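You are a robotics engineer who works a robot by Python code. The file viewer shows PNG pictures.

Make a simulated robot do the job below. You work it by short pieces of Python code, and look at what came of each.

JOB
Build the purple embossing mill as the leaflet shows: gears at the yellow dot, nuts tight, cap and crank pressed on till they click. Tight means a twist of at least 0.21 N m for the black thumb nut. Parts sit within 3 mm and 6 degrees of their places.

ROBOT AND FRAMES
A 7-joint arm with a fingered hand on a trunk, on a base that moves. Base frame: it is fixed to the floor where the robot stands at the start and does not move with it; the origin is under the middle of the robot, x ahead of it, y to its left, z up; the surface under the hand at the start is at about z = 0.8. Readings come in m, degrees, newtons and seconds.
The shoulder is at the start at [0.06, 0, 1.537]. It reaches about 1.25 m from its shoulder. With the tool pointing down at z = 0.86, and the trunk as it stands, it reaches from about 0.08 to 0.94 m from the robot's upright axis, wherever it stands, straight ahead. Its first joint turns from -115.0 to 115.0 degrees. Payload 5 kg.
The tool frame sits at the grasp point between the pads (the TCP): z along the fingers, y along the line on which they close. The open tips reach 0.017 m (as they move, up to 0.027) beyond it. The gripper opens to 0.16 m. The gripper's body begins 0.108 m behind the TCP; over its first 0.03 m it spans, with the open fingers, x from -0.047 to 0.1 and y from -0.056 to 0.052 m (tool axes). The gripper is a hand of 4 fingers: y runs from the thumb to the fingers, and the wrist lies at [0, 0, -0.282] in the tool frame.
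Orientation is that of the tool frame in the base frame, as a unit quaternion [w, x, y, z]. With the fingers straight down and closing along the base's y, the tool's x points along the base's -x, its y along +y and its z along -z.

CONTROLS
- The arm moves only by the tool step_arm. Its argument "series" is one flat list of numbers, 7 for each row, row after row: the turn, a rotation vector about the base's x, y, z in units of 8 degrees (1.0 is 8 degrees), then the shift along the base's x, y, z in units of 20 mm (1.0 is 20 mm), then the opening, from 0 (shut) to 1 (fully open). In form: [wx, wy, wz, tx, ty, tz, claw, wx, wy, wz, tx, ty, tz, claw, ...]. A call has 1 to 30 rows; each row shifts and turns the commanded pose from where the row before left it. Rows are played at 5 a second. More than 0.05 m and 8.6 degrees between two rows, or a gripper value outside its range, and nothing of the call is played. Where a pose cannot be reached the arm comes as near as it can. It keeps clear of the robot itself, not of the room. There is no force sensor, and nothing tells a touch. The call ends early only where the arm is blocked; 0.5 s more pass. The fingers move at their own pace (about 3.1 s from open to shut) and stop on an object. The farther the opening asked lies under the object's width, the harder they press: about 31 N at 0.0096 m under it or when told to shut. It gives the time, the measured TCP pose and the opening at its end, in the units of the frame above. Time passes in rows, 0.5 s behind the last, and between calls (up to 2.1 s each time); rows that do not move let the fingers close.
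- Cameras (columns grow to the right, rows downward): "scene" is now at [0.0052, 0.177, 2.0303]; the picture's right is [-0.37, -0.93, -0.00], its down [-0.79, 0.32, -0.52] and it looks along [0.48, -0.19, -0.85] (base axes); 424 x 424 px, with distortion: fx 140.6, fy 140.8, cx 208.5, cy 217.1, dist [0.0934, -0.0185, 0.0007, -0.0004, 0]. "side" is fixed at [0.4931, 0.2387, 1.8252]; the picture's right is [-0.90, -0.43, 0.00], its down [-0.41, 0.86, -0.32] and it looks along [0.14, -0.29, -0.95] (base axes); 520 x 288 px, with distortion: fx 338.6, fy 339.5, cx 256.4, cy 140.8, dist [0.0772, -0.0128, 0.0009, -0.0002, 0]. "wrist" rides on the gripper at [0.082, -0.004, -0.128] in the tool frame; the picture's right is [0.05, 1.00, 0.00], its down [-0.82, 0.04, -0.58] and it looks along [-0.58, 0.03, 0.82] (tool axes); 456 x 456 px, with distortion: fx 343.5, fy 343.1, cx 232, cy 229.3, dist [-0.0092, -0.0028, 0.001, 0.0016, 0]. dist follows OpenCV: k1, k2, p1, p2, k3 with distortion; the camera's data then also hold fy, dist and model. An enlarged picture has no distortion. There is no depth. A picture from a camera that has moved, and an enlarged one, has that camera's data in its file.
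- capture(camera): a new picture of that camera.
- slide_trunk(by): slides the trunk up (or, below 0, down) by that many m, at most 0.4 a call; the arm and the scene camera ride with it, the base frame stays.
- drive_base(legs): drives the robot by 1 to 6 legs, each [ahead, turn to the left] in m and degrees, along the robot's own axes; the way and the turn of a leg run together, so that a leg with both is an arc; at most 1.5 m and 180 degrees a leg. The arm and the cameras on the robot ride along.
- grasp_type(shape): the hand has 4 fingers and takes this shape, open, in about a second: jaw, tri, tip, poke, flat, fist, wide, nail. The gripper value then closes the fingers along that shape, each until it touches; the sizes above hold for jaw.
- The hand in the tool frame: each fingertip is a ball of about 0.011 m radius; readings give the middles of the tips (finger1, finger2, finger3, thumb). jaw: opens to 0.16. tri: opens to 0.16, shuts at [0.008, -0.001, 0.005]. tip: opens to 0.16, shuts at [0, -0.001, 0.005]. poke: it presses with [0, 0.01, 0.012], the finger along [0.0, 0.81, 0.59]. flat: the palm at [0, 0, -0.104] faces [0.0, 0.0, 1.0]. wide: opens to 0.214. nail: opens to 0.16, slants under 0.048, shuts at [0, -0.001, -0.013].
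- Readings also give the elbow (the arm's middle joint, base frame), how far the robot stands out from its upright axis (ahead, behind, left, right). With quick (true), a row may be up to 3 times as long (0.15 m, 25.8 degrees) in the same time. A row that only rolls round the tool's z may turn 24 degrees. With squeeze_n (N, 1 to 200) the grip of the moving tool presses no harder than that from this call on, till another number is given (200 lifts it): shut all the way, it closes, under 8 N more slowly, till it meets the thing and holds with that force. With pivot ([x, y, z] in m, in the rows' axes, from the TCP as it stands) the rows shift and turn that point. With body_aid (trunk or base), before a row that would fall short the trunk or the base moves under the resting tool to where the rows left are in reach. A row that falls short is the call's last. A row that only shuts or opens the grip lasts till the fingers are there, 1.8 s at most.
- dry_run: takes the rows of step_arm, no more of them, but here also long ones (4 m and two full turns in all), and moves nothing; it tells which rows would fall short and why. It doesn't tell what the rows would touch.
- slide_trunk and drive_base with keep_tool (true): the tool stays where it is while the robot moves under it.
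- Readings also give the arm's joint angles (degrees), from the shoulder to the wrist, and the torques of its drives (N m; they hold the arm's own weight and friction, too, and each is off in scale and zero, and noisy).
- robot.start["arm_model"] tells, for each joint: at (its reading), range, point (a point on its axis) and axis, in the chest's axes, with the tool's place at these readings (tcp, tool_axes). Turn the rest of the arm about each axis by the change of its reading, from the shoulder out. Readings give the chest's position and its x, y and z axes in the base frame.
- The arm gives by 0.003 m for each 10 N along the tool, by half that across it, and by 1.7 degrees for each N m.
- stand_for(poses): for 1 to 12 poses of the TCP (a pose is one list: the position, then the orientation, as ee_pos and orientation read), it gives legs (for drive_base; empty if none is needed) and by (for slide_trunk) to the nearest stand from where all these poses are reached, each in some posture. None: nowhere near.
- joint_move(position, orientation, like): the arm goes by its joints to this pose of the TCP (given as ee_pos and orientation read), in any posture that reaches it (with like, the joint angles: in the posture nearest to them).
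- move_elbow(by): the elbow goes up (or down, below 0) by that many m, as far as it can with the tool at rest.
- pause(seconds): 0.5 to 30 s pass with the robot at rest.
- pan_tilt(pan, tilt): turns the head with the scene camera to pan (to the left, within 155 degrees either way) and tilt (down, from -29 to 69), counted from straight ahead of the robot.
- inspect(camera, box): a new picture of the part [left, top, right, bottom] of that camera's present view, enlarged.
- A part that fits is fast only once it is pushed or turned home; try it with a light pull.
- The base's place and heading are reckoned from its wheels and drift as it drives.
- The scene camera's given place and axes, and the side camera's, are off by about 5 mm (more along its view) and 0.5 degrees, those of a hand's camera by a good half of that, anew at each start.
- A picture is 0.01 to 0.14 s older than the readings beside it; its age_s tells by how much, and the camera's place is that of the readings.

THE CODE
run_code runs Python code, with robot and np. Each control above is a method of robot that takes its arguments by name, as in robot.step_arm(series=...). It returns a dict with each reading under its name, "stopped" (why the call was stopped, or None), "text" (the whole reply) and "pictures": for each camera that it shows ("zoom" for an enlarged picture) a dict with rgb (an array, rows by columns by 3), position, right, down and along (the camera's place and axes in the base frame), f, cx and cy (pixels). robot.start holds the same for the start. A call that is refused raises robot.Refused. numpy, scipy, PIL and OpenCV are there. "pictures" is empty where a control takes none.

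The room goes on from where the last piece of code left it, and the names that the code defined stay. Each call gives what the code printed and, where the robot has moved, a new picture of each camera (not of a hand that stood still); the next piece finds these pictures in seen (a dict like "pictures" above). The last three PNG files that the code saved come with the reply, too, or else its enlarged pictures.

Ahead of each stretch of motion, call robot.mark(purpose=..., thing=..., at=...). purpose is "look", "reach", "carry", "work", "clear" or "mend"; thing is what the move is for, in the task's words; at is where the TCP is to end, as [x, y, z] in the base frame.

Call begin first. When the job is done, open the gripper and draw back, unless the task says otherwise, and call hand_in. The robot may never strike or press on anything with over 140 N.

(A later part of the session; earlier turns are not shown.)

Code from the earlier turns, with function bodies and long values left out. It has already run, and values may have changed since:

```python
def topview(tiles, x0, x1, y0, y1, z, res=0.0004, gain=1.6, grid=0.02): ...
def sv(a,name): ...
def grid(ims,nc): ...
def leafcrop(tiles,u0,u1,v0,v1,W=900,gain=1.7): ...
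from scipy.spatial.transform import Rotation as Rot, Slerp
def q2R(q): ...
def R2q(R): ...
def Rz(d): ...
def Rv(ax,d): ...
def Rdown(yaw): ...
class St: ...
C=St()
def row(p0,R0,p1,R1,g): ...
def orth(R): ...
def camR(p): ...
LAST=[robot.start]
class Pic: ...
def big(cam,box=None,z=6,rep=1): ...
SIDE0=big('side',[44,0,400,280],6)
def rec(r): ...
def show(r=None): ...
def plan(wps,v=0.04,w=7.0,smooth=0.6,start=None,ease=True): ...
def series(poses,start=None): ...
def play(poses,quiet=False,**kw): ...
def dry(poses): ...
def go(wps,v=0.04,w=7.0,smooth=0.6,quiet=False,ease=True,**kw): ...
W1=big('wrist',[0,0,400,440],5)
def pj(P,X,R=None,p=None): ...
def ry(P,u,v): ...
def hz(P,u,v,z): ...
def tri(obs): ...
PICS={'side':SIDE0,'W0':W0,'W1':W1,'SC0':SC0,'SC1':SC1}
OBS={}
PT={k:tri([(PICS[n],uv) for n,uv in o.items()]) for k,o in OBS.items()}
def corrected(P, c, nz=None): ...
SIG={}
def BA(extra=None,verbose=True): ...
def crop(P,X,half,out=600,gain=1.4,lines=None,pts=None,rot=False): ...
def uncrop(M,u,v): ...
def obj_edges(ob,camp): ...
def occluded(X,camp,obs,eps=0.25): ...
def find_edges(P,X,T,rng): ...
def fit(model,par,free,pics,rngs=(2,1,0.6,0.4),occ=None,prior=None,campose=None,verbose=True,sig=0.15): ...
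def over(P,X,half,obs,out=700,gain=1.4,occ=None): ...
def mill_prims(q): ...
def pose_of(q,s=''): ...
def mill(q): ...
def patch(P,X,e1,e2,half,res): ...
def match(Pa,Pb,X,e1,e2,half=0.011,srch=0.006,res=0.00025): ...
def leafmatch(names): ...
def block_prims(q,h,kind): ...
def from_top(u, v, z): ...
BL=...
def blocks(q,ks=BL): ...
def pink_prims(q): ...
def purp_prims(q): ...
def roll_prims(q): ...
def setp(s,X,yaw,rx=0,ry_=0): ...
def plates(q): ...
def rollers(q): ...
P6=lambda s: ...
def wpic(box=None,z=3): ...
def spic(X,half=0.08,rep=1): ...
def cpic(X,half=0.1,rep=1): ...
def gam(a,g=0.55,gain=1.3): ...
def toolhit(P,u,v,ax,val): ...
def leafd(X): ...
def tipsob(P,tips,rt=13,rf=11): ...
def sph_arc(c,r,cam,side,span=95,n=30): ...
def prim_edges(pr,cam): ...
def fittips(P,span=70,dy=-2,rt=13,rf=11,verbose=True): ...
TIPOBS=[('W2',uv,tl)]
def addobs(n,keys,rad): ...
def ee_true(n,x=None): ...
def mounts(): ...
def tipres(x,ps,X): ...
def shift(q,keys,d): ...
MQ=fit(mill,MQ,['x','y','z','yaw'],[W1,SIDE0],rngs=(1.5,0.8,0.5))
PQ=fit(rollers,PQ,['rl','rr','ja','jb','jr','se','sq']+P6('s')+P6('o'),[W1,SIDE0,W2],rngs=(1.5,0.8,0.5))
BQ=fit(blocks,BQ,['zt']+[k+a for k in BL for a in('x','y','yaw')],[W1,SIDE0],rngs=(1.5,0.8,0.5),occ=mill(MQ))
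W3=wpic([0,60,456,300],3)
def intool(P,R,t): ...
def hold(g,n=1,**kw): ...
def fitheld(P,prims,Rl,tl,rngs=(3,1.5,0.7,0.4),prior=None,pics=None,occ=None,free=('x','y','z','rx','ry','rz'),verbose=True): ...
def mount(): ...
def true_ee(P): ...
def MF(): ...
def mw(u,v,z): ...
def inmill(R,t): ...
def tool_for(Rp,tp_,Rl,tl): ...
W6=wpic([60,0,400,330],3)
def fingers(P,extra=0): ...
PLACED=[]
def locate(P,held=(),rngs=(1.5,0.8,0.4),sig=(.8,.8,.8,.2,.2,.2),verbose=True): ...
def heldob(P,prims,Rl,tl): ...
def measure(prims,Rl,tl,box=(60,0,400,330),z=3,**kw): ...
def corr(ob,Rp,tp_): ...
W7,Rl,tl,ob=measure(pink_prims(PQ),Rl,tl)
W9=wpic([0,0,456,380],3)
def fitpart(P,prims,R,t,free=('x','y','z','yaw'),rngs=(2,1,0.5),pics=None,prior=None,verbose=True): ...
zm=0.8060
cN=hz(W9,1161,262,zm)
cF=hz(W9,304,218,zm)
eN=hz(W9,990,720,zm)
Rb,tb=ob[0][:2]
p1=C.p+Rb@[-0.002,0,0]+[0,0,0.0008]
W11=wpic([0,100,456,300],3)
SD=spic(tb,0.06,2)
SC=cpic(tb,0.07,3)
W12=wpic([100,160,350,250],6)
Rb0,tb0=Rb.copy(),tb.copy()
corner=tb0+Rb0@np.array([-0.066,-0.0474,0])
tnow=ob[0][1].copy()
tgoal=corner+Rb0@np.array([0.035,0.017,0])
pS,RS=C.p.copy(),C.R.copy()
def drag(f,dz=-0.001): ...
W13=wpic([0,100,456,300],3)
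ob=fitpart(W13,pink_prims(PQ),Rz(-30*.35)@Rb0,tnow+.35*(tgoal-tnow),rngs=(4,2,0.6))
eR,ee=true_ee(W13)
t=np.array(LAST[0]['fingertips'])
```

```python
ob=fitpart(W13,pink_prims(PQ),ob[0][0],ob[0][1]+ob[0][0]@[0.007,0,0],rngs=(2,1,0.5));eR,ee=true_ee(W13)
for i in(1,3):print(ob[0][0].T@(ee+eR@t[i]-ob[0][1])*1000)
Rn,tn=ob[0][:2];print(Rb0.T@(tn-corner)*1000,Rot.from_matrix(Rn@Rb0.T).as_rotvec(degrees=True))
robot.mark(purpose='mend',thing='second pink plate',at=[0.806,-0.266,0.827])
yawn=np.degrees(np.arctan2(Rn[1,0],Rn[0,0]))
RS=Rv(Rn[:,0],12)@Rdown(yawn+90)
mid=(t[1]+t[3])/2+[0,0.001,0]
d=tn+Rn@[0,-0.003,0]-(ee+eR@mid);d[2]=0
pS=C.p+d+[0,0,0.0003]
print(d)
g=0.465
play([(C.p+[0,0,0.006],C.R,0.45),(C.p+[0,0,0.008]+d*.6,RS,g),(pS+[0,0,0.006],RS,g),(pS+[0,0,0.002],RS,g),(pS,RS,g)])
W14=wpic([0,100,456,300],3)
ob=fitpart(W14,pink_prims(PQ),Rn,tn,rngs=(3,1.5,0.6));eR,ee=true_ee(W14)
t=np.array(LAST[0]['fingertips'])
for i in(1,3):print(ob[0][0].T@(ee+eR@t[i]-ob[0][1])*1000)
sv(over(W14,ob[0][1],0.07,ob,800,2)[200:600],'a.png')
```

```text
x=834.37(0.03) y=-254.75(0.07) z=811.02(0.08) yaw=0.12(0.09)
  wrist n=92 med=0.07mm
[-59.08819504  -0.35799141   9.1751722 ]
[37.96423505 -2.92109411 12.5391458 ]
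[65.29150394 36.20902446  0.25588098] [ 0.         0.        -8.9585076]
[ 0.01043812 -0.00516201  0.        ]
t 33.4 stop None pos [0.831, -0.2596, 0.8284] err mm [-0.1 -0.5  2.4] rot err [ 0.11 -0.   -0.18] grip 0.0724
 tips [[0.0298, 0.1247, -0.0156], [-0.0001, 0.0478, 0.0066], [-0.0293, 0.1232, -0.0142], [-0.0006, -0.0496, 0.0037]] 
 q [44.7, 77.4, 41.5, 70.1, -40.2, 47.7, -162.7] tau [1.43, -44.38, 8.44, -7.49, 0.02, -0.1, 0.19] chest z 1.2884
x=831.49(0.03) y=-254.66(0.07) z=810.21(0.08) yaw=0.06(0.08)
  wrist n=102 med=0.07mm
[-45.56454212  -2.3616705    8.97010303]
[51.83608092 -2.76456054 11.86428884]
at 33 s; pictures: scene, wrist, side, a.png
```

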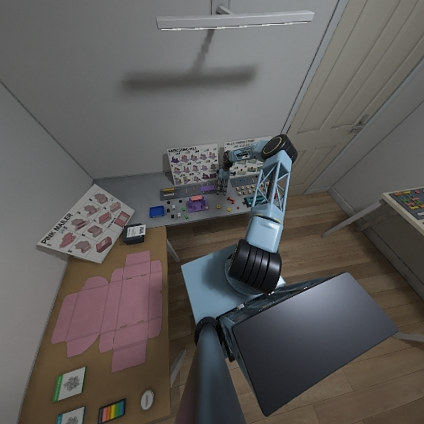

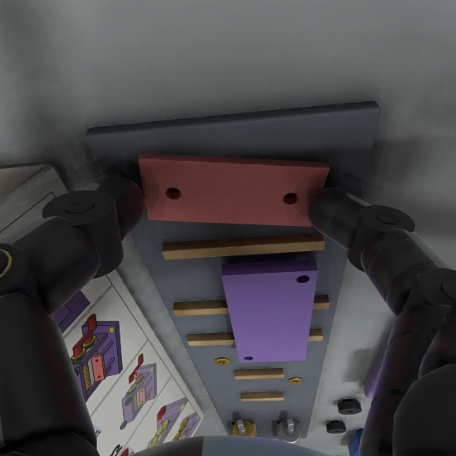

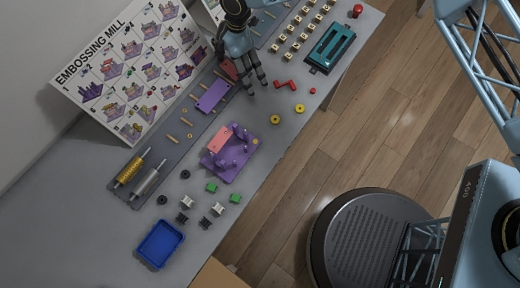

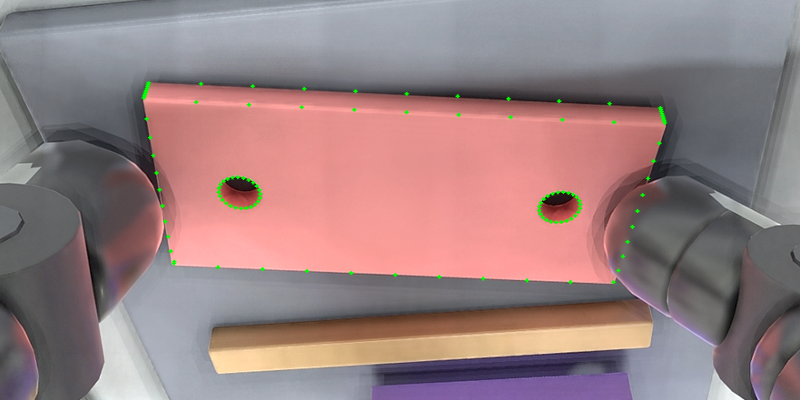

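```python
Rn,tn=ob[0][:2]
RS=Rv(Rn[:,1],1.3)@C.R
pS=C.p+Rn@[-0.0015,0,0]+[0,0,-0.0003]
play([(pS,RS,0.465),(pS,RS,0.43),(pS,RS,0.43),(pS,RS,0.43),(pS,RS,0.43),(pS,RS,0.43),(pS,RS,0.43)],squeeze_n=5)
W15=wpic([0,100,456,300],3)
ob=fitpart(W15,pink_prims(PQ),Rn,tn,rngs=(3,1.5,0.6));eR,ee=true_ee(W15)
t=np.array(LAST[0]['fingertips'])
for i in(1,3):print(ob[0][0].T@(ee+eR@t[i]-ob[0][1])*1000)
sv(over(W15,ob[0][1],0.07,ob,800,2)[200:600],'a.png')
```

```text
t 35.8 stop None pos [0.8302, -0.2587, 0.8258] err mm [ 0.5 -0.1  0.1] rot err [-0.19 -0.43 -0.1 ] grip 0.0691
 tips [[0.0304, 0.105, 0.0001], [-0.0001, 0.0391, 0.004], [-0.03, 0.1097, -0.0025], [0.0007, -0.0431, 0.0019]] 
 q [44.5, 77.7, 41.6, 69.3, -39.8, 48.9, -163.0] tau [0.48, -45.08, 9.28, -8.02, 0.29, 0.02, 0.3] chest z 1.2882
x=834.06(0.06) y=-254.16(0.22) z=809.22(0.24) yaw=-0.09(0.11)
  wrist n=57 med=0.13mm
[-40.43624749  -3.67473732  12.44952207]
[41.77898292 -5.18178866 12.97362526]
at 36 s; pictures: scene, wrist, side, a.png
```

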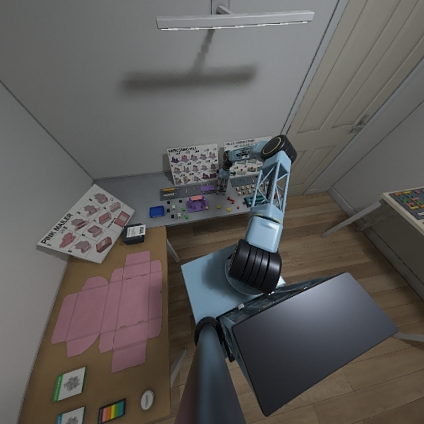

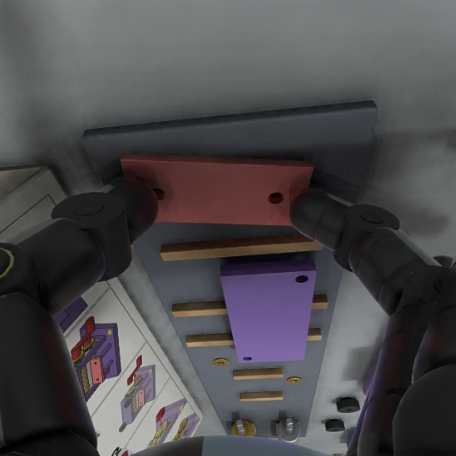

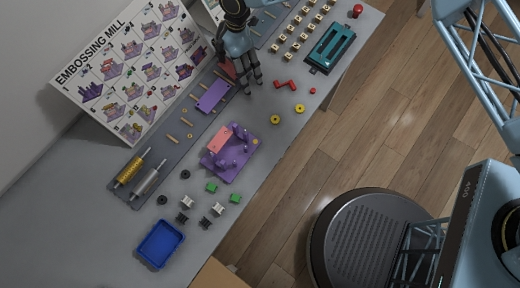

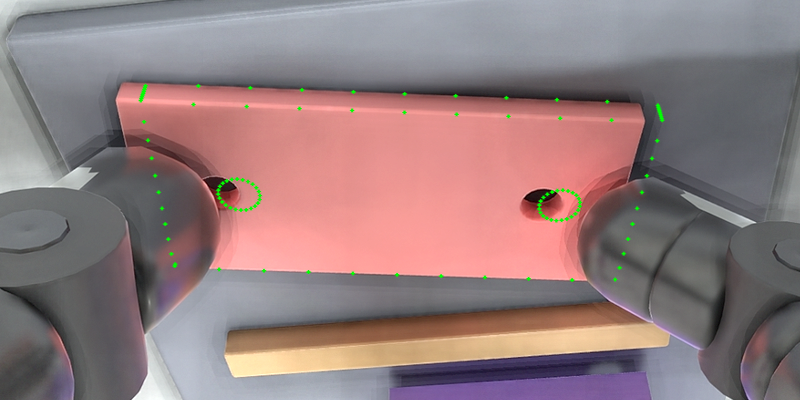

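```python
ob=fitpart(W15,pink_prims(PQ),Rn,ob[0][1]+ob[0][0]@[0.0035,0,0.001],rngs=(2,1,0.5));eR,ee=true_ee(W15)
for i in(1,3):print(ob[0][0].T@(ee+eR@t[i]-ob[0][1])*1000)
Rn,tnow=ob[0][0],ob[0][1].copy();tnow[2]=tb0[2];th0=Rot.from_matrix(Rn@Rb0.T).as_rotvec(degrees=True)[2]
print(Rb0.T@(tnow-corner)*1000,th0)
robot.mark(purpose='work',thing='second pink plate (slide it to the corner of the mat)',at=[0.802,-0.266,0.826])
pS,RS=C.p.copy(),C.R.copy()
def drag(f,dz=0):
    D=Rz((-31-th0)*f);t=tnow+f*(tgoal-tnow)
    return t+D@(pS-tnow)+[0,0,dz],D@RS
play([(*drag(f),0.41) for f in(0.06,0.17,0.3,0.43,0.55,0.62)])
W16=wpic([0,100,456,300],3);eR,ee=true_ee(W16)
D=Rz((-31-th0)*.62)
ob=fitpart(W16,pink_prims(PQ),D@Rn,tnow+.62*(tgoal-tnow),rngs=(4,2,0.6))
t=np.array(LAST[0]['fingertips'])
for i in(1,3):print(ob[0][0].T@(ee+eR@t[i]-ob[0][1])*1000)
sv(over(W16,ob[0][1],0.08,ob,900,2)[200:700],'a.png')
```

```text
x=836.93(0.04) y=-256.28(0.07) z=810.27(0.09) yaw=-0.20(0.11)
  wrist n=81 med=0.08mm
[-43.84583672  -2.71475744  11.40334747]
[38.37224327 -4.05738141 11.92745066]
[68.08828551 35.17099925  0.        ] -9.103072620285237
t 37.5 stop None pos [0.8061, -0.2654, 0.8246] err mm [-1.  -1.2 -1.1] rot err [0.15 0.   0.12] grip 0.0653
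 tips [[0.0299, 0.1051, -0.0017], [-0.0002, 0.039, 0.0009], [-0.03, 0.1097, -0.0025], [0.0002, -0.0427, 0.0003]] 
 q [45.9, 74.2, 38.0, 76.2, -37.9, 41.9, -149.8] tau [1.33, -45.34, 10.6, -8.49, 0.46, 0.02, 0.19] chest z 1.2882
x=814.06(0.04) y=-264.23(0.06) z=811.56(0.08) yaw=-0.16(0.09)
  wrist n=80 med=0.06mm
[-43.44657106  -3.44866552  12.75179684]
[38.24054956 -3.41186189 11.13223814]
at 38 s; pictures: scene, wrist, side, a.png
```

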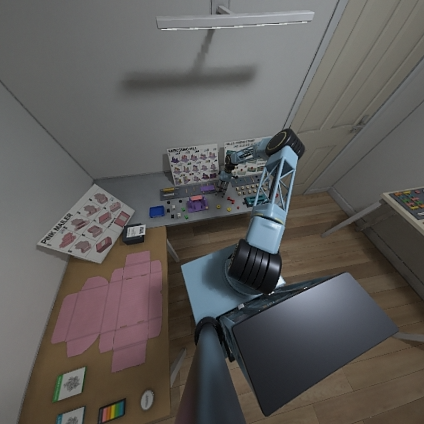

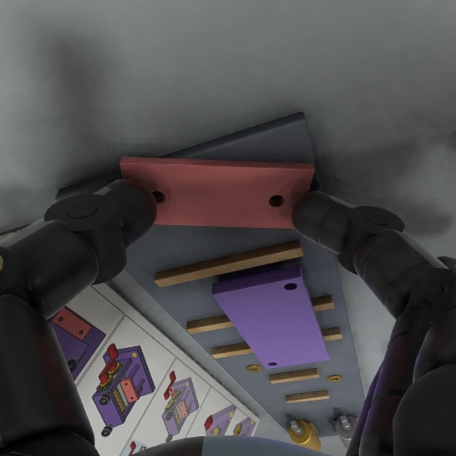

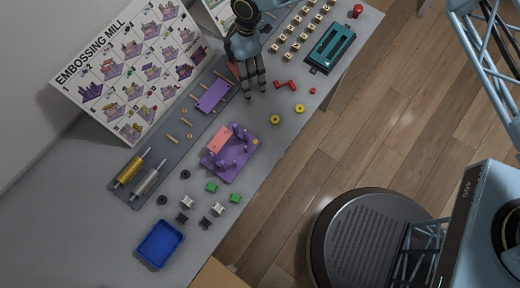

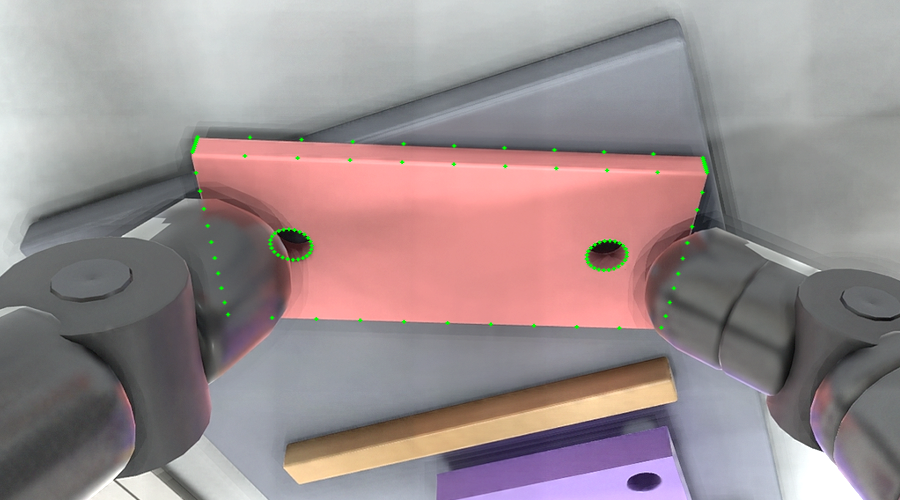

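```python
play([(*drag(f,0.0004),0.41) for f in(0.7,0.82,0.93,1.0)],quiet=True)
p1=C.p.copy()
play([(p1+[0,0,0.002],C.R,0.41),(p1+[0,0,0.004],C.R,0.50),(p1+[0,0,0.005],C.R,0.58),(p1+[0,0,0.005],C.R,0.58)])
W17=wpic([0,60,456,300],3);eR,ee=true_ee(W17)
D=Rz((-31-th0))
ob=fitpart(W17,pink_prims(PQ),D@Rn,tgoal,rngs=(4,2,0.6),free=('x','y','z','yaw','rx','ry'))
t=np.array(LAST[0]['fingertips'])
for i in(1,3):print(ob[0][0].T@(ee+eR@t[i]-ob[0][1])*1000)
print(Rb0.T@(ob[0][1]-corner)*1000)
sv(over(W17,ob[0][1],0.085,ob,900,2)[150:700],'a.png')
```

```text
t 40.3 stop None pos [0.7927, -0.2665, 0.8303] err mm [-0.8  1.  -0.8] rot err [ 0.24 -0.08  0.09] grip 0.0951
 tips [[0.0305, 0.1243, -0.0144], [-0.001, 0.056, 0.0066], [-0.0302, 0.1239, -0.0153], [-0.0001, -0.0613, 0.0053]] 
 q [46.2, 71.4, 35.5, 80.7, -36.6, 37.2, -141.5] tau [0.35, -45.25, 10.09, -8.92, 0.34, -0.08, 0.15] chest z 1.2882
x=805.21(0.05) y=-267.41(0.05) z=812.19(0.07) yaw=0.79(0.15) rx=0.19(0.19) ry=-0.08(0.17)
  wrist n=112 med=0.06mm
[-64.82406896  -5.37035672  13.26400409]
[52.44138523 -7.964229   11.29548167]
[38.92631183 18.44645652  1.43004211]
at 40 s; pictures: scene, wrist, side, a.png
```

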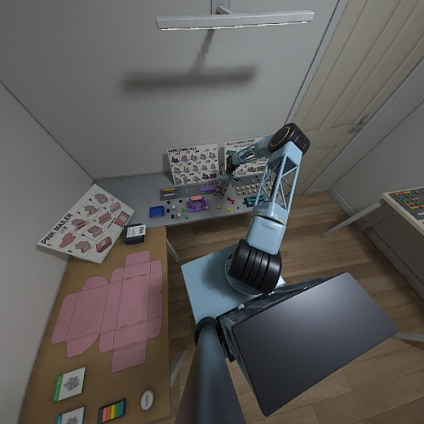

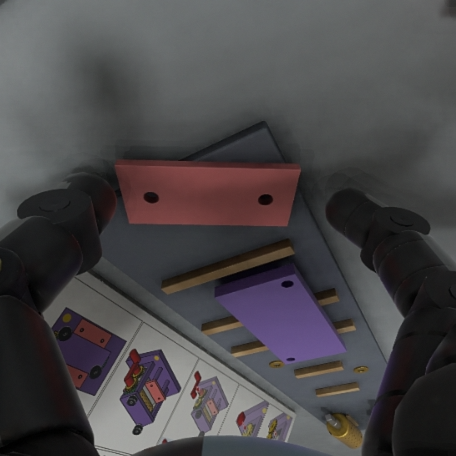

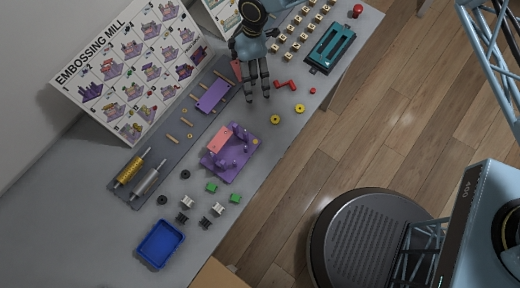

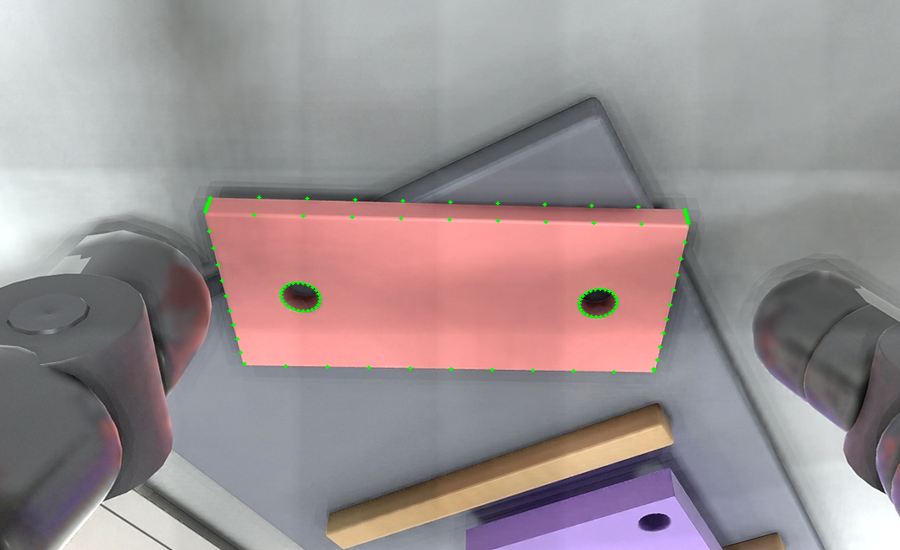

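```python
Rn,tn=ob[0][:2];yawn=np.degrees(np.arctan2(Rn[1,0],Rn[0,0]));Rn=Rz(yawn)
RS=Rv(Rn[:,0],11)@Rdown(yawn+90)
mid=np.array([0,-0.0012,0.0052])
tgt=tn+Rn@[-0.0005,-0.0045,0.0025]-RS@mid
pS=tgt+(C.p-ee)
print(tgt,pS)
robot.mark(purpose='reach',thing='second pink plate',at=[float(x) for x in tgt])
go([(pS+[0,0,0.0085],RS,0.58),(pS,RS,0.58)],v=0.005,smooth=0.4)
W18=wpic([0,100,456,300],3);eR,ee=true_ee(W18)
ob=fitpart(W18,pink_prims(PQ),Rn,tn,rngs=(3,1.5,0.6))
t=np.array(LAST[0]['fingertips'])
for i in(1,3):print(ob[0][0].T@(ee+eR@t[i]-ob[0][1])*1000)
sv(over(W18,ob[0][1],0.075,ob,900,2)[250:650],'a.png')
```

```text
[ 0.80034103 -0.27046601  0.81979375] [ 0.80076453 -0.26986272  0.82071322]
t 41.6 stop None pos [0.8016, -0.2702, 0.8205] err mm [ 0.8 -0.3 -0.2] rot err [ 0.17  0.22 -0.1 ] grip 0.0945
 tips [[0.0305, 0.1243, -0.0144], [-0.001, 0.056, 0.0066], [-0.0302, 0.1239, -0.0153], [0.0005, -0.0583, 0.0037]] 
 q [44.6, 72.2, 34.3, 79.1, -37.6, 37.0, -141.0] tau [0.95, -44.04, 9.03, -8.47, 0.11, -0.12, 0.26] chest z 1.2883
x=806.15(0.04) y=-266.88(0.05) z=810.60(0.06) yaw=0.13(0.07)
  wrist n=113 med=0.05mm
[-56.63738877  -2.16170665   1.79328342]
[57.66352313 -4.74566782  3.7361383 ]
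at 42 s; pictures: scene, wrist, side, a.png
```

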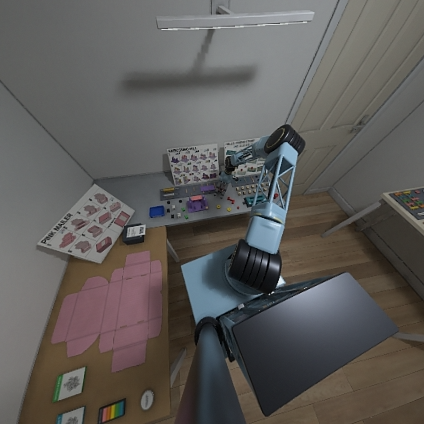

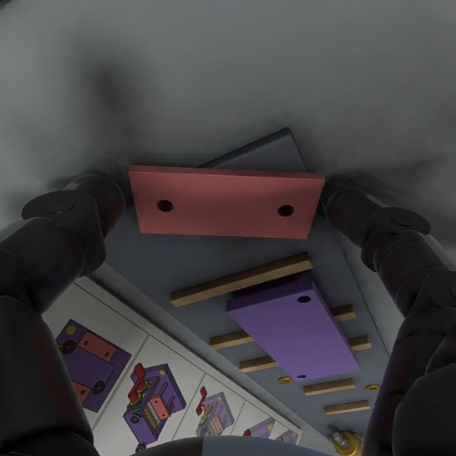

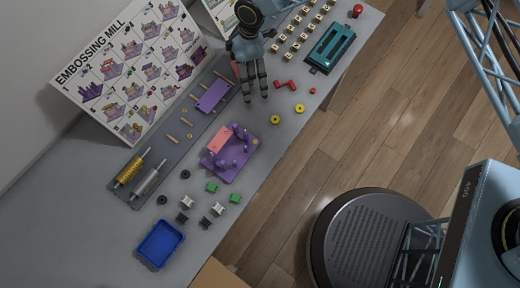

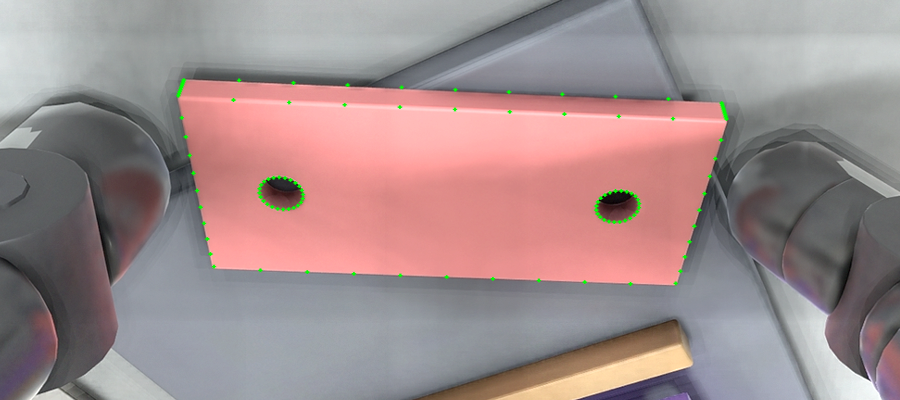

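```python
hold(0.0,1,squeeze_n=12)
robot.mark(purpose='carry',thing='second pink plate',at=[0.663,0.007,0.868])
go([(C.p+[0,0,0.008],None,0,0.005),(C.p+[-0.003,0.002,0.03],None,0,0.012)])
W19=wpic([40,60,420,300],3)
R0_=W18.eR.T@ob[0][0];t0_=eR.T@(ob[0][1]-ee)*1000
Rl,tl,ob=fitheld(W19,pink_prims(PQ),R0_,t0_,occ=fingers(W19))
eR,ee=true_ee(W19);t=np.array(LAST[0]['fingertips'])
for i in(1,3):print(ob[0][0].T@(ee+eR@t[i]-ob[0][1])*1000)
print('tilt',np.degrees(np.arcsin(ob[0][0][2,:2])))
sv(over(W19,ob[0][1],0.075,ob,900,2)[250:650],'a.png')
```

```text
t 43.0 stop None pos [0.8002, -0.2697, 0.8181] err mm [-0.6  0.2 -2.6] rot err [ 0.07  0.19 -0.26] grip 0.079
 tips [[0.0305, 0.1243, -0.0144], [0.0, 0.0542, 0.0057], [-0.0302, 0.1239, -0.0153], [-0.0001, -0.0499, 0.0034]] 
 q [44.6, 72.2, 34.2, 79.1, -37.6, 36.9, -140.9] tau [-1.01, -44.68, 9.69, -6.97, 0.46, -0.04, 0.27] chest z 1.2882
t 44.7 stop None pos [0.7982, -0.2679, 0.8495] err mm [ 0.4 -0.  -1.2] rot err [ 0.22  0.13 -0.25] grip 0.0768
 tips [[0.0299, 0.0949, 0.0041], [-0.0001, 0.0508, 0.0058], [-0.0298, 0.0978, 0.0024], [-0.0001, -0.0506, 0.0039]] 
 q [45.2, 69.3, 35.0, 81.2, -37.0, 37.8, -140.5] tau [-1.03, -45.48, 9.87, -9.62, 0.3, -0.13, 0.19] chest z 1.2882
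x=-3.70(0.06) y=1.86(0.04) z=8.32(0.09) rx=-0.21(0.23) ry=1.34(0.17) rz=0.48(0.15)
  wrist n=105 med=0.08mm
  in tool: t [-3.7   1.86  8.32] rot [ -9.68   9.67 -89.42]
[-48.93109449  -4.22039649   1.66601816]
[52.46877679 -4.28056725  3.57192614]
tilt [-0.17633723 -1.23523031]
at 45 s; pictures: scene, wrist, side, a.png
```

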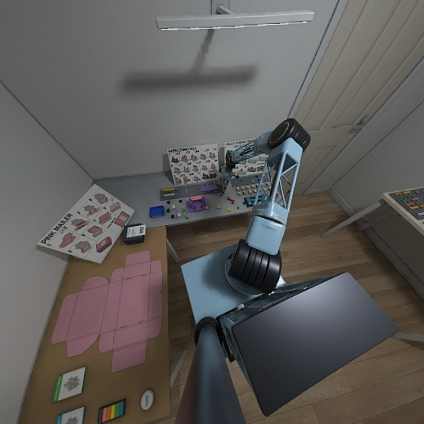

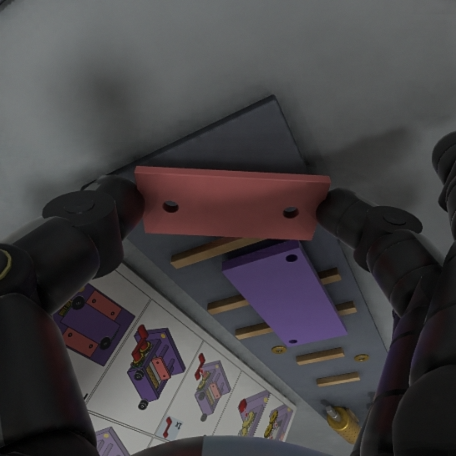

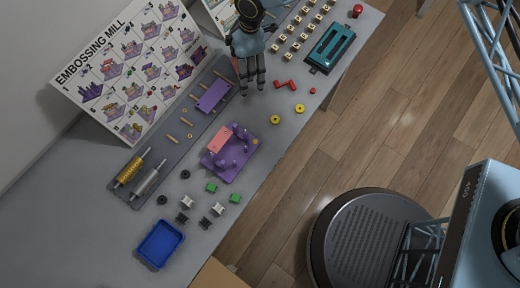

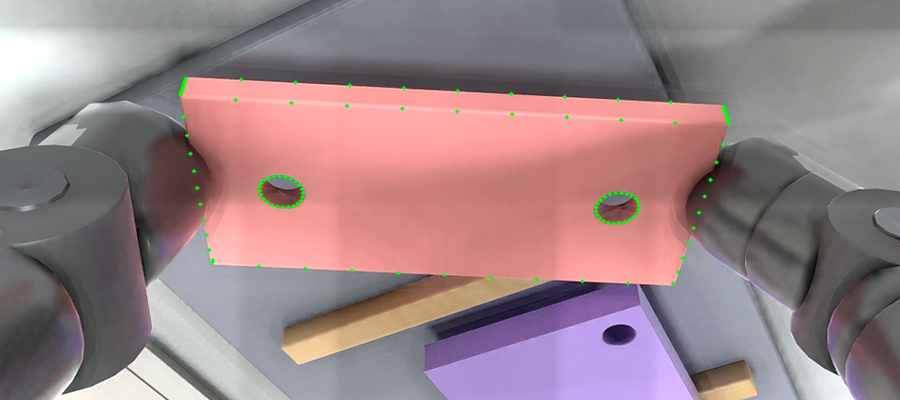

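```python
Rm,tm=MF()
pT,RT=tool_for(Rm,mw(0,-38.1,47),Rl,tl);print(pT)
ps=plan([(C.p+[-0.015,0.02,0.07],None,0),(np.r_[pT[:2]+[0.01,-0.06],0.965],RT,0),(pT+[0,0,0.075],RT,0,0.03),(pT+[0,0,0.04],RT,0,0.015)],v=0.035)
dry(ps);play(ps)
W20,Rl,tl,ob=measure(pink_prims(PQ),Rl,tl,box=(40,0,420,400))
sv(over(W20,ob[0][1],0.08,ob+mill(MQ),900,occ=fingers(W20)),'a.png')
```

```text
[0.65760007 0.00580356 0.86652263]
18 rows: every row is in reach
t 48.8 stop None pos [0.658, 0.0056, 0.9058] err mm [ 0.4 -0.2 -0.7] rot err [ 0.03  0.11 -0.17] grip 0.0959
 tips [[0.0299, 0.0949, 0.0041], [-0.0001, 0.0517, 0.0061], [-0.0295, 0.0951, 0.0048], [-0.0001, -0.0506, 0.0039]] 
 q [-3.6, 44.2, -2.2, 120.9, -17.2, 3.2, -61.2] tau [0.79, -35.37, -0.47, -7.08, 0.03, -0.4, 0.19] chest z 1.2882
x=-3.66(0.05) y=2.05(0.03) z=7.85(0.09) rx=1.38(0.21) ry=-0.93(0.19) rz=-0.16(0.13)
  wrist n=105 med=0.07mm
  in tool: t [-3.66  2.05  7.85] rot [ -7.85  10.03 -89.49]

  wrist n=496 med=0.17mm
  cam wrist [-1.45  1.6   0.19  0.07 -0.19 -0.13] +- [0.07 0.05 0.05 0.03 0.05 0.03]
PART in mill [ -1.05 -39.52  85.85] rot [ 0.98 -1.18 -0.38]
at 49 s; pictures: scene, wrist, side, a.png
```

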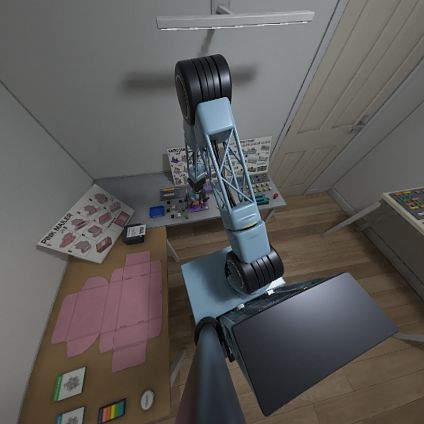

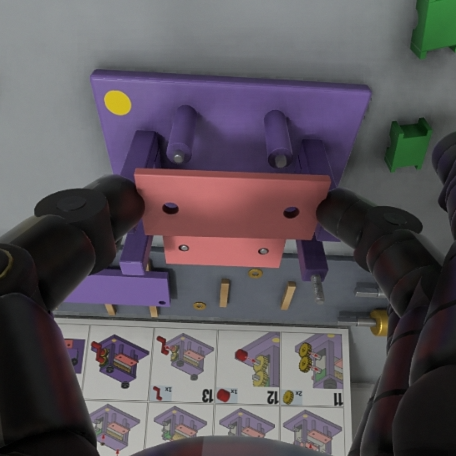

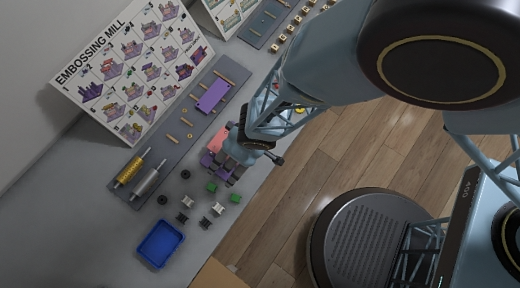

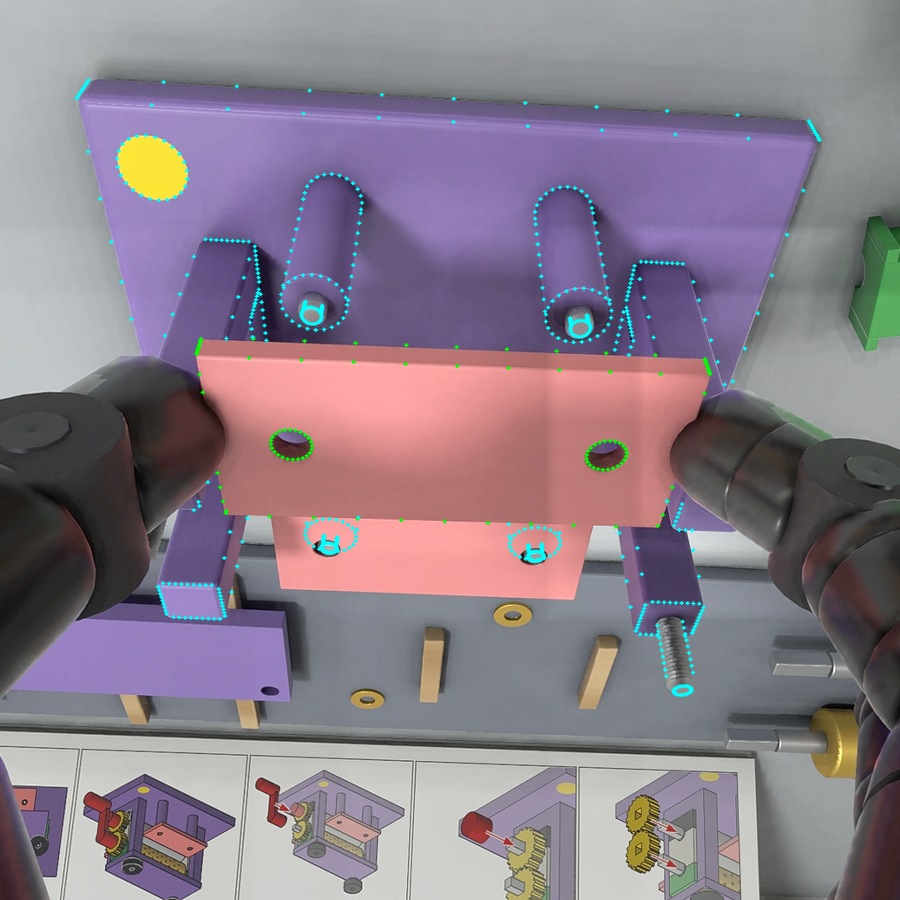

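```python
MPTS={f'M{i}':np.array(p) for i,p in enumerate([(55,19,79),(-55,19,79),(55,-19,79),(-55,-19,79),(70,-44,0),(-70,-44,0),(70,44,0),(-70,44,0)])}
def addmill(n,P,sig=2.0):
    PICS[n]=P
    for k,p in MPTS.items():
        X=mw(*p);OBS.setdefault(k,{})[n]=pj(P,X)[0];PT.setdefault(k,X);SIG[k]=sig
for n,P in(('side',SIDE0),('W1',W1),('W6',W6),('W7',W7),('W20',W20)):addmill(n,P)
for n,P in(('W3',W3),('W9',W9)):
    uv,tl_,_=fittips(P,dy=0,span=70 if n=='W3' else 30,verbose=False);TIPOBS.append((n,uv,tl_));PICS[n]=P
_old=(SIDE0.p.copy(),SIDE0.R.copy())
def rebase(extra=()):
    global corner
    p0,R0=SIDE0.p.copy(),SIDE0.R.copy()
    BA(tipres)
    D=SIDE0.R@R0.T;T=lambda X:SIDE0.p+D@(X-p0);dy=Rot.from_matrix(D).as_rotvec(degrees=True);print('world turn',dy,'shift at mill',(T(mw(0,0,0))-mw(0,0,0))*1000)
    for q,ks in((MQ,['']),(PQ,'abcso')):
        for s in ks:
            R,t=pose_of(q,s);R=D@R;t=T(t);yw=np.degrees(np.arctan2(R[1,0],R[0,0]));rv=Rot.from_matrix(Rz(-yw)@R).as_rotvec(degrees=True)
            q.update({s+'x':t[0]*1000,s+'y':t[1]*1000,s+'z':t[2]*1000,s+'yaw':yw+rv[2],s+'rx':rv[0],s+'ry':rv[1]})
    zs=[]
    for k in BL:
        t=T(np.array([BQ[k+'x'],BQ[k+'y'],BQ['zt']])/1000)*1000;BQ[k+'x'],BQ[k+'y']=t[:2];zs.append(t[2]);BQ[k+'yaw']+=dy[2]
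    BQ['zt']=np.mean(zs)
    PLACED[:]=[(D@R,T(t),pr) for R,t,pr in PLACED]
    return T
T=rebase();print({k:round(MQ[k],2) for k in('x','y','z','yaw','rx','ry')},BQ['zt'])
Rm,tm=MF()
Rl,tl,ob=fitheld(W20,pink_prims(PQ),Rl,tl,occ=fingers(W20));locate(W20,ob);ob=heldob(W20,pink_prims(PQ),Rl,tl);print(inmill(*ob[0][:2]))
```

```text
side [-2.62 -1.24 -0.5  -0.17 -0.07 -0.25] +- [2.6  2.67 1.83 0.14 0.15 0.1 ]
wrist [1.81 0.85 0.25 0.04 0.22 0.1 ] +- [0.32 0.32 0.58 0.08 0.08 0.1 ]
scene [-0.54 -0.08  6.98 -0.02  0.06 -0.23] +- [4.5  4.44 3.14 0.19 0.19 0.17]
side 73 rms px 0.2 med 0.03 0
W0 16 rms px 0.04 med 0.03 [-0.01 -0.11 -0.03 -0.06  0.01 -0.08]
W1 29 rms px 0.47 med 0.07 [ 0.26  0.35 -0.15  0.04 -0.04  0.06]
SC0 37 rms px 0.05 med 0.03 [ 0.01 -0.   -0.   -0.01 -0.01  0.  ]
SC1 32 rms px 0.05 med 0.03 [ 0.    0.   -0.01  0.    0.01  0.  ]
W2 5 rms px 0.19 med 0.06 [ 0.1  -0.08  0.11  0.04  0.    0.  ]
W6 8 rms px 0.32 med 0.18 [0.06 0.05 0.02 0.01 0.08 0.05]
W7 8 rms px 0.29 med 0.26 [-0.22 -0.75  0.11 -0.09 -0.08  0.04]
W20 8 rms px 0.3 med 0.24 [-0.22  0.54 -0.05  0.1  -0.01 -0.04]
world turn [ 0.02127516  0.04286509 -0.15515507] shift at mill [-0.33648124 -0.53319499 -0.07127664]
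{'x': np.float64(700.45), 'y': np.float64(-0.13), 'z': np.float64(812.12), 'yaw': np.float64(-99.75), 'rx': np.float64(-0.05), 'ry': np.float64(0.01)} 798.2663079893315
x=-2.91(0.05) y=2.51(0.03) z=6.78(0.09) rx=-0.11(0.21) ry=0.11(0.19) rz=0.14(0.13)
  wrist n=105 med=0.07mm
  in tool: t [-2.91  2.51  6.78] rot [ -8.04  10.02 -89.35]

  wrist n=542 med=0.12mm
  cam wrist [-0.85  0.02 -0.39 -0.14 -0.19  0.07] +- [0.06 0.04 0.04 0.02 0.04 0.02]
(array([ -1.03913151, -39.7610114 ,  86.14132443]), array([ 0.93496901, -1.15799001, -0.183623  ]))
at 49 s; pictures: none, as the robot has not moved
```

```python
p,R=corr(ob,Rm,mw(0,-38.1,54.5))
go([(p+[0,0,0.012],R,0),(p,R,0,0.006)],v=0.012)
W21,Rl,tl,ob=measure(pink_prims(PQ),Rl,tl,box=(40,0,420,400))
sv(over(W21,ob[0][1],0.065,ob+mill(MQ)+PLACED,800,occ=fingers(W21)),'a.png')
```

```text
t 50.3 stop None pos [0.6593, 0.005, 0.8744] err mm [ 0.2  0.7 -0.5] rot err [-0.24 -0.23  0.1 ] grip 0.0959
 tips [[0.0299, 0.0949, 0.0041], [-0.0001, 0.0517, 0.0061], [-0.0295, 0.0951, 0.0048], [-0.0001, -0.0506, 0.0039]] 
 q [-1.7, 47.9, -0.9, 119.3, -18.0, 1.3, -61.8] tau [-0.03, -37.0, -0.48, -6.15, 0.15, -0.48, 0.25] chest z 1.2882
x=-2.93(0.05) y=2.51(0.03) z=6.80(0.08) rx=-0.02(0.20) ry=-0.02(0.18) rz=-0.02(0.12)
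  wrist n=105 med=0.06mm
  in tool: t [-2.93  2.51  6.8 ] rot [ -8.04   9.99 -89.38]

  wrist n=481 med=0.17mm
  cam wrist [-1.96  0.21 -0.31 -0.15 -0.31  0.07] +- [0.04 0.04 0.04 0.03 0.03 0.03]
PART in mill [  0.08 -37.2   54.4 ] rot [ 0.57 -0.24  0.26]
at 50 s; pictures: scene, wrist, side, a.png
```

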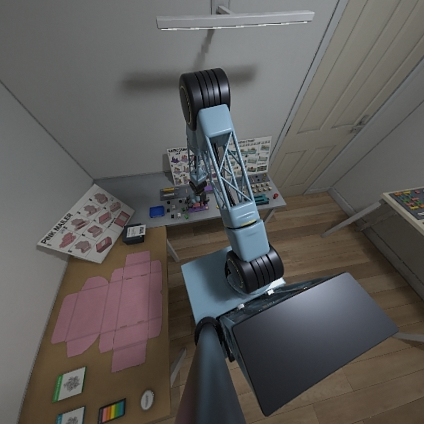

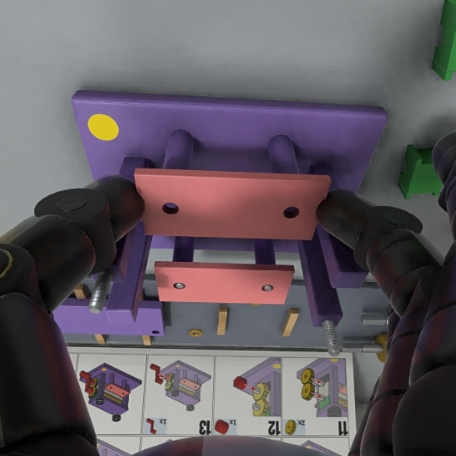

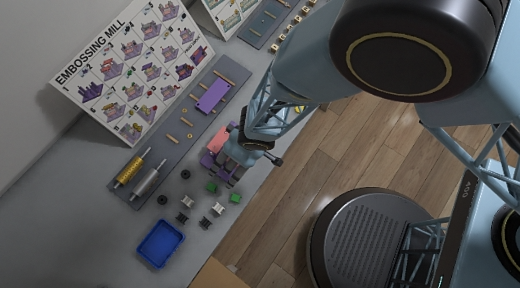

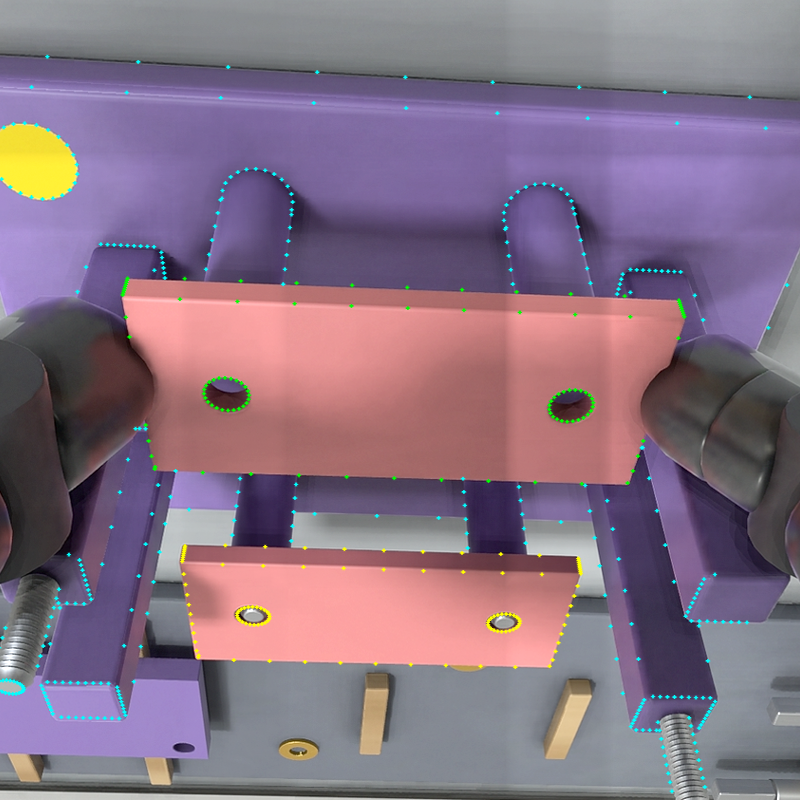

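```python
p,R=corr(ob,Rm,mw(0,-38.1,46.6))
go([(p+[0,0,0.0065],R,0),(p,R,0)],v=0.0025,smooth=0)
W22,Rl,tl,ob=measure(pink_prims(PQ),Rl,tl,box=(40,0,420,400))
sv(over(W22,ob[0][1],0.05,[],800,occ=fingers(W22))[250:550],'a.png')
```

```text
t 51.5 stop None pos [0.6587, 0.0048, 0.8666] err mm [ 0.4  0.3 -0.5] rot err [-0.25 -0.2  -0.19] grip 0.0958
 tips [[0.0299, 0.0949, 0.0041], [-0.0001, 0.0517, 0.0061], [-0.0295, 0.0951, 0.0048], [-0.0001, -0.0506, 0.0039]] 
 q [-1.5, 48.8, -0.8, 119.0, -17.8, 1.2, -61.5] tau [0.46, -35.93, 0.82, -5.78, 0.03, -0.49, 0.13] chest z 1.2883
x=-2.95(0.05) y=2.56(0.03) z=6.49(0.09) rx=-0.04(0.21) ry=-0.41(0.18) rz=-0.00(0.13)
  wrist n=105 med=0.06mm
  in tool: t [-2.95  2.56  6.49] rot [ -7.75   9.64 -89.4 ]

  wrist n=460 med=0.19mm
  cam wrist [-1.86 -0.    0.49 -0.15  0.53 -0.01] +- [0.04 0.05 0.04 0.03 0.04 0.03]
PART in mill [  0.06 -38.2   47.87] rot [-0.4  -0.29 -0.26]
at 51 s; pictures: scene, wrist, side, a.png
```

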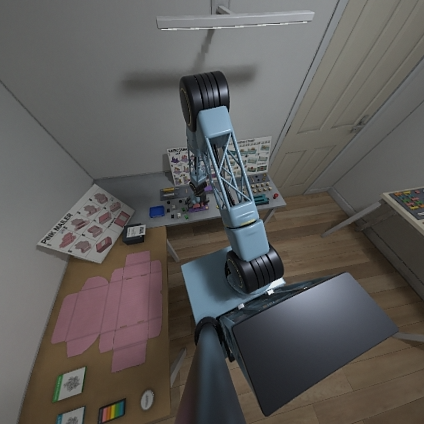

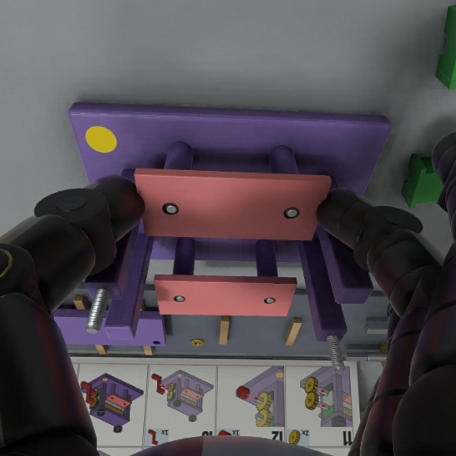

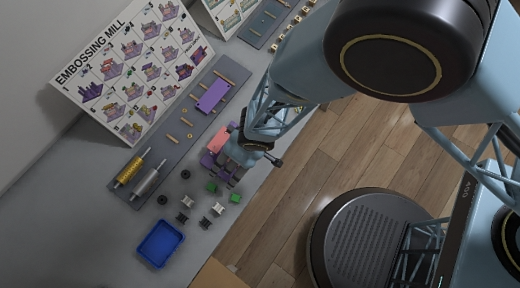

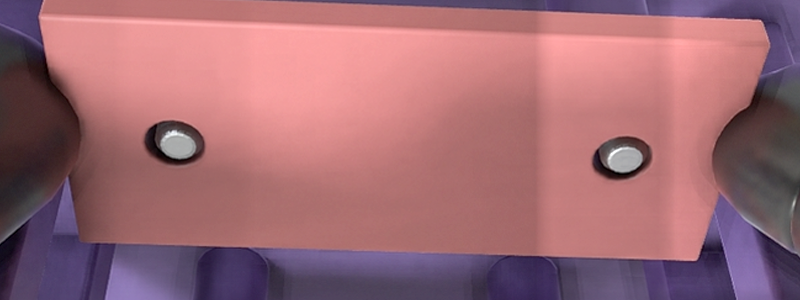

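```python
robot.mark(purpose='clear',thing='second pink plate',at=[float(x) for x in C.p+[0,0,0.085]])
play([(C.p,C.R,0.61)],quiet=True)
PLACED.append((Rm,mw(0,-38.1,47.2),pink_prims(PQ)))
SIDE1=big('side',[100,170,260,288],6);SIDE1.p,SIDE1.R=SIDE0.p,SIDE0.R
def topv(P,x0,x1,y0,y1,z,res=0.0004,gain=1.6,step=0.02):
    return np.array(topview([dict(rgb=P.rgb,position=P.p,right=P.R[:,0],down=P.R[:,1],along=P.R[:,2],f=P.f,cx=P.cx,cy=P.cy)],x0,x1,y0,y1,z,res,gain,step))
sv(topv(SIDE1,0.52,0.86,0.08,0.50,0.7983,0.0004),'a.png')
show()
```

```text
t 52.2 stop None pos [0.6588, 0.005, 0.8664] err mm [ 0.5  0.5 -0.7] rot err [-0.14 -0.21 -0.18] grip 0.1011
 tips [[0.029, 0.1016, 0.0009], [-0.0001, 0.0531, 0.0063], [-0.0304, 0.1019, 0.0011], [0.0, -0.0551, 0.0053]] 
 q [-1.5, 48.8, -0.8, 119.0, -17.8, 1.2, -61.5] tau [0.89, -35.77, -0.84, -6.94, 0.21, -0.31, 0.27] chest z 1.2882
at 52 s; pictures: scene, wrist, side, a.png
```

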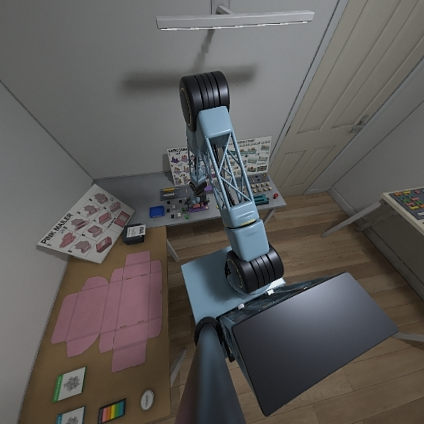

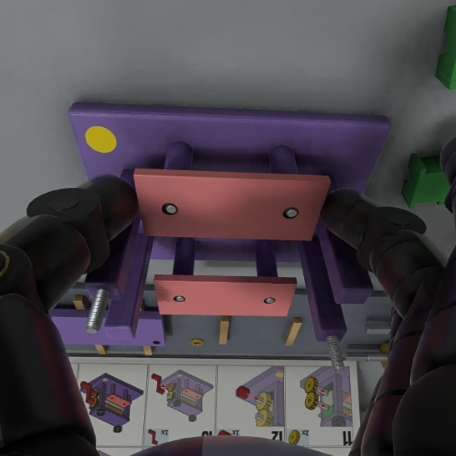

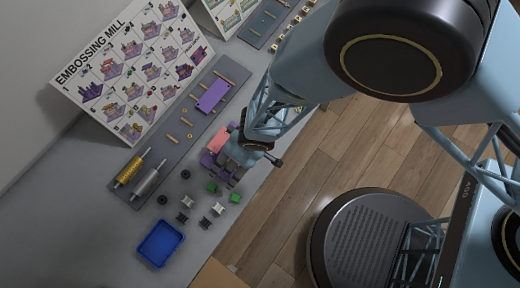

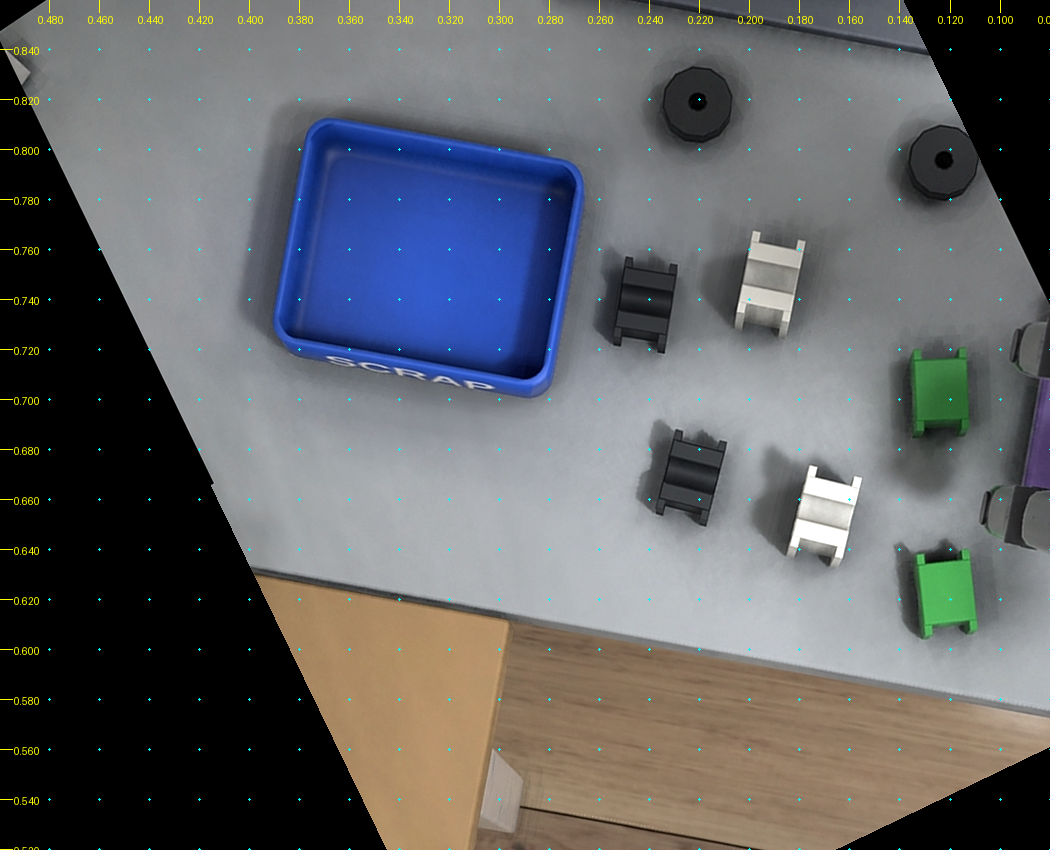

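```python
def gap():
    t=np.array(LAST[0]['fingertips']);return (t[1,1]-t[3,1])*1000-24
play([(C.p,C.R,0.66)],quiet=True);print(gap(),LAST[0]['grip_width'],LAST[0]['fingertips'])
if gap()>88:
    go([(C.p+Rm@[0,-0.004,0.02],None,0.66,0.012),(C.p+[-0.01,0.03,0.085],Rdown(0),0.8),([0.655,0.12,0.965],Rdown(30),1.0)])
    rec(robot.grasp_type(shape='tip'));C.g=1;show()
sv(np.zeros((8,8,3),np.uint8),'a.png')
```

```text
104.4 0.1055 [[0.0296, 0.1241, -0.015], [-0.0004, 0.0641, 0.006], [-0.0298, 0.1243, -0.0152], [0.0001, -0.0643, 0.0057]]
t 55.9 stop None pos [0.6553, 0.1191, 0.9648] err mm [ 0.3 -0.9 -0.2] rot err [-0.16 -0.28 -0.2 ] grip 0.1583
 tips [[0.0296, 0.1241, -0.015], [-0.0002, 0.0908, 0.0055], [-0.0298, 0.1243, -0.0152], [-0.0003, -0.0892, 0.005]] 
 q [4.1, 42.6, 19.7, 112.2, -27.7, 29.8, -84.7] tau [0.37, -34.86, 5.0, -8.64, 0.12, -0.01, 0.23] chest z 1.2882
t 56.8 stop None pos [0.6552, 0.1191, 0.9648] err mm [ 0.2 -0.9 -0.2] rot err [-0.16 -0.28 -0.2 ] grip 0.1596
 tips [[0.0296, 0.1241, -0.015], [-0.0002, 0.0908, 0.0055], [-0.0298, 0.1243, -0.0152], [-0.0004, -0.0928, 0.0035]] 
 q [4.2, 42.6, 19.7, 112.2, -27.7, 29.8, -84.7] tau [1.05, -35.18, 4.28, -9.62, 0.13, 0.1, 0.2] chest z 1.2882
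at 57 s; pictures: scene, wrist, side, a.png
```

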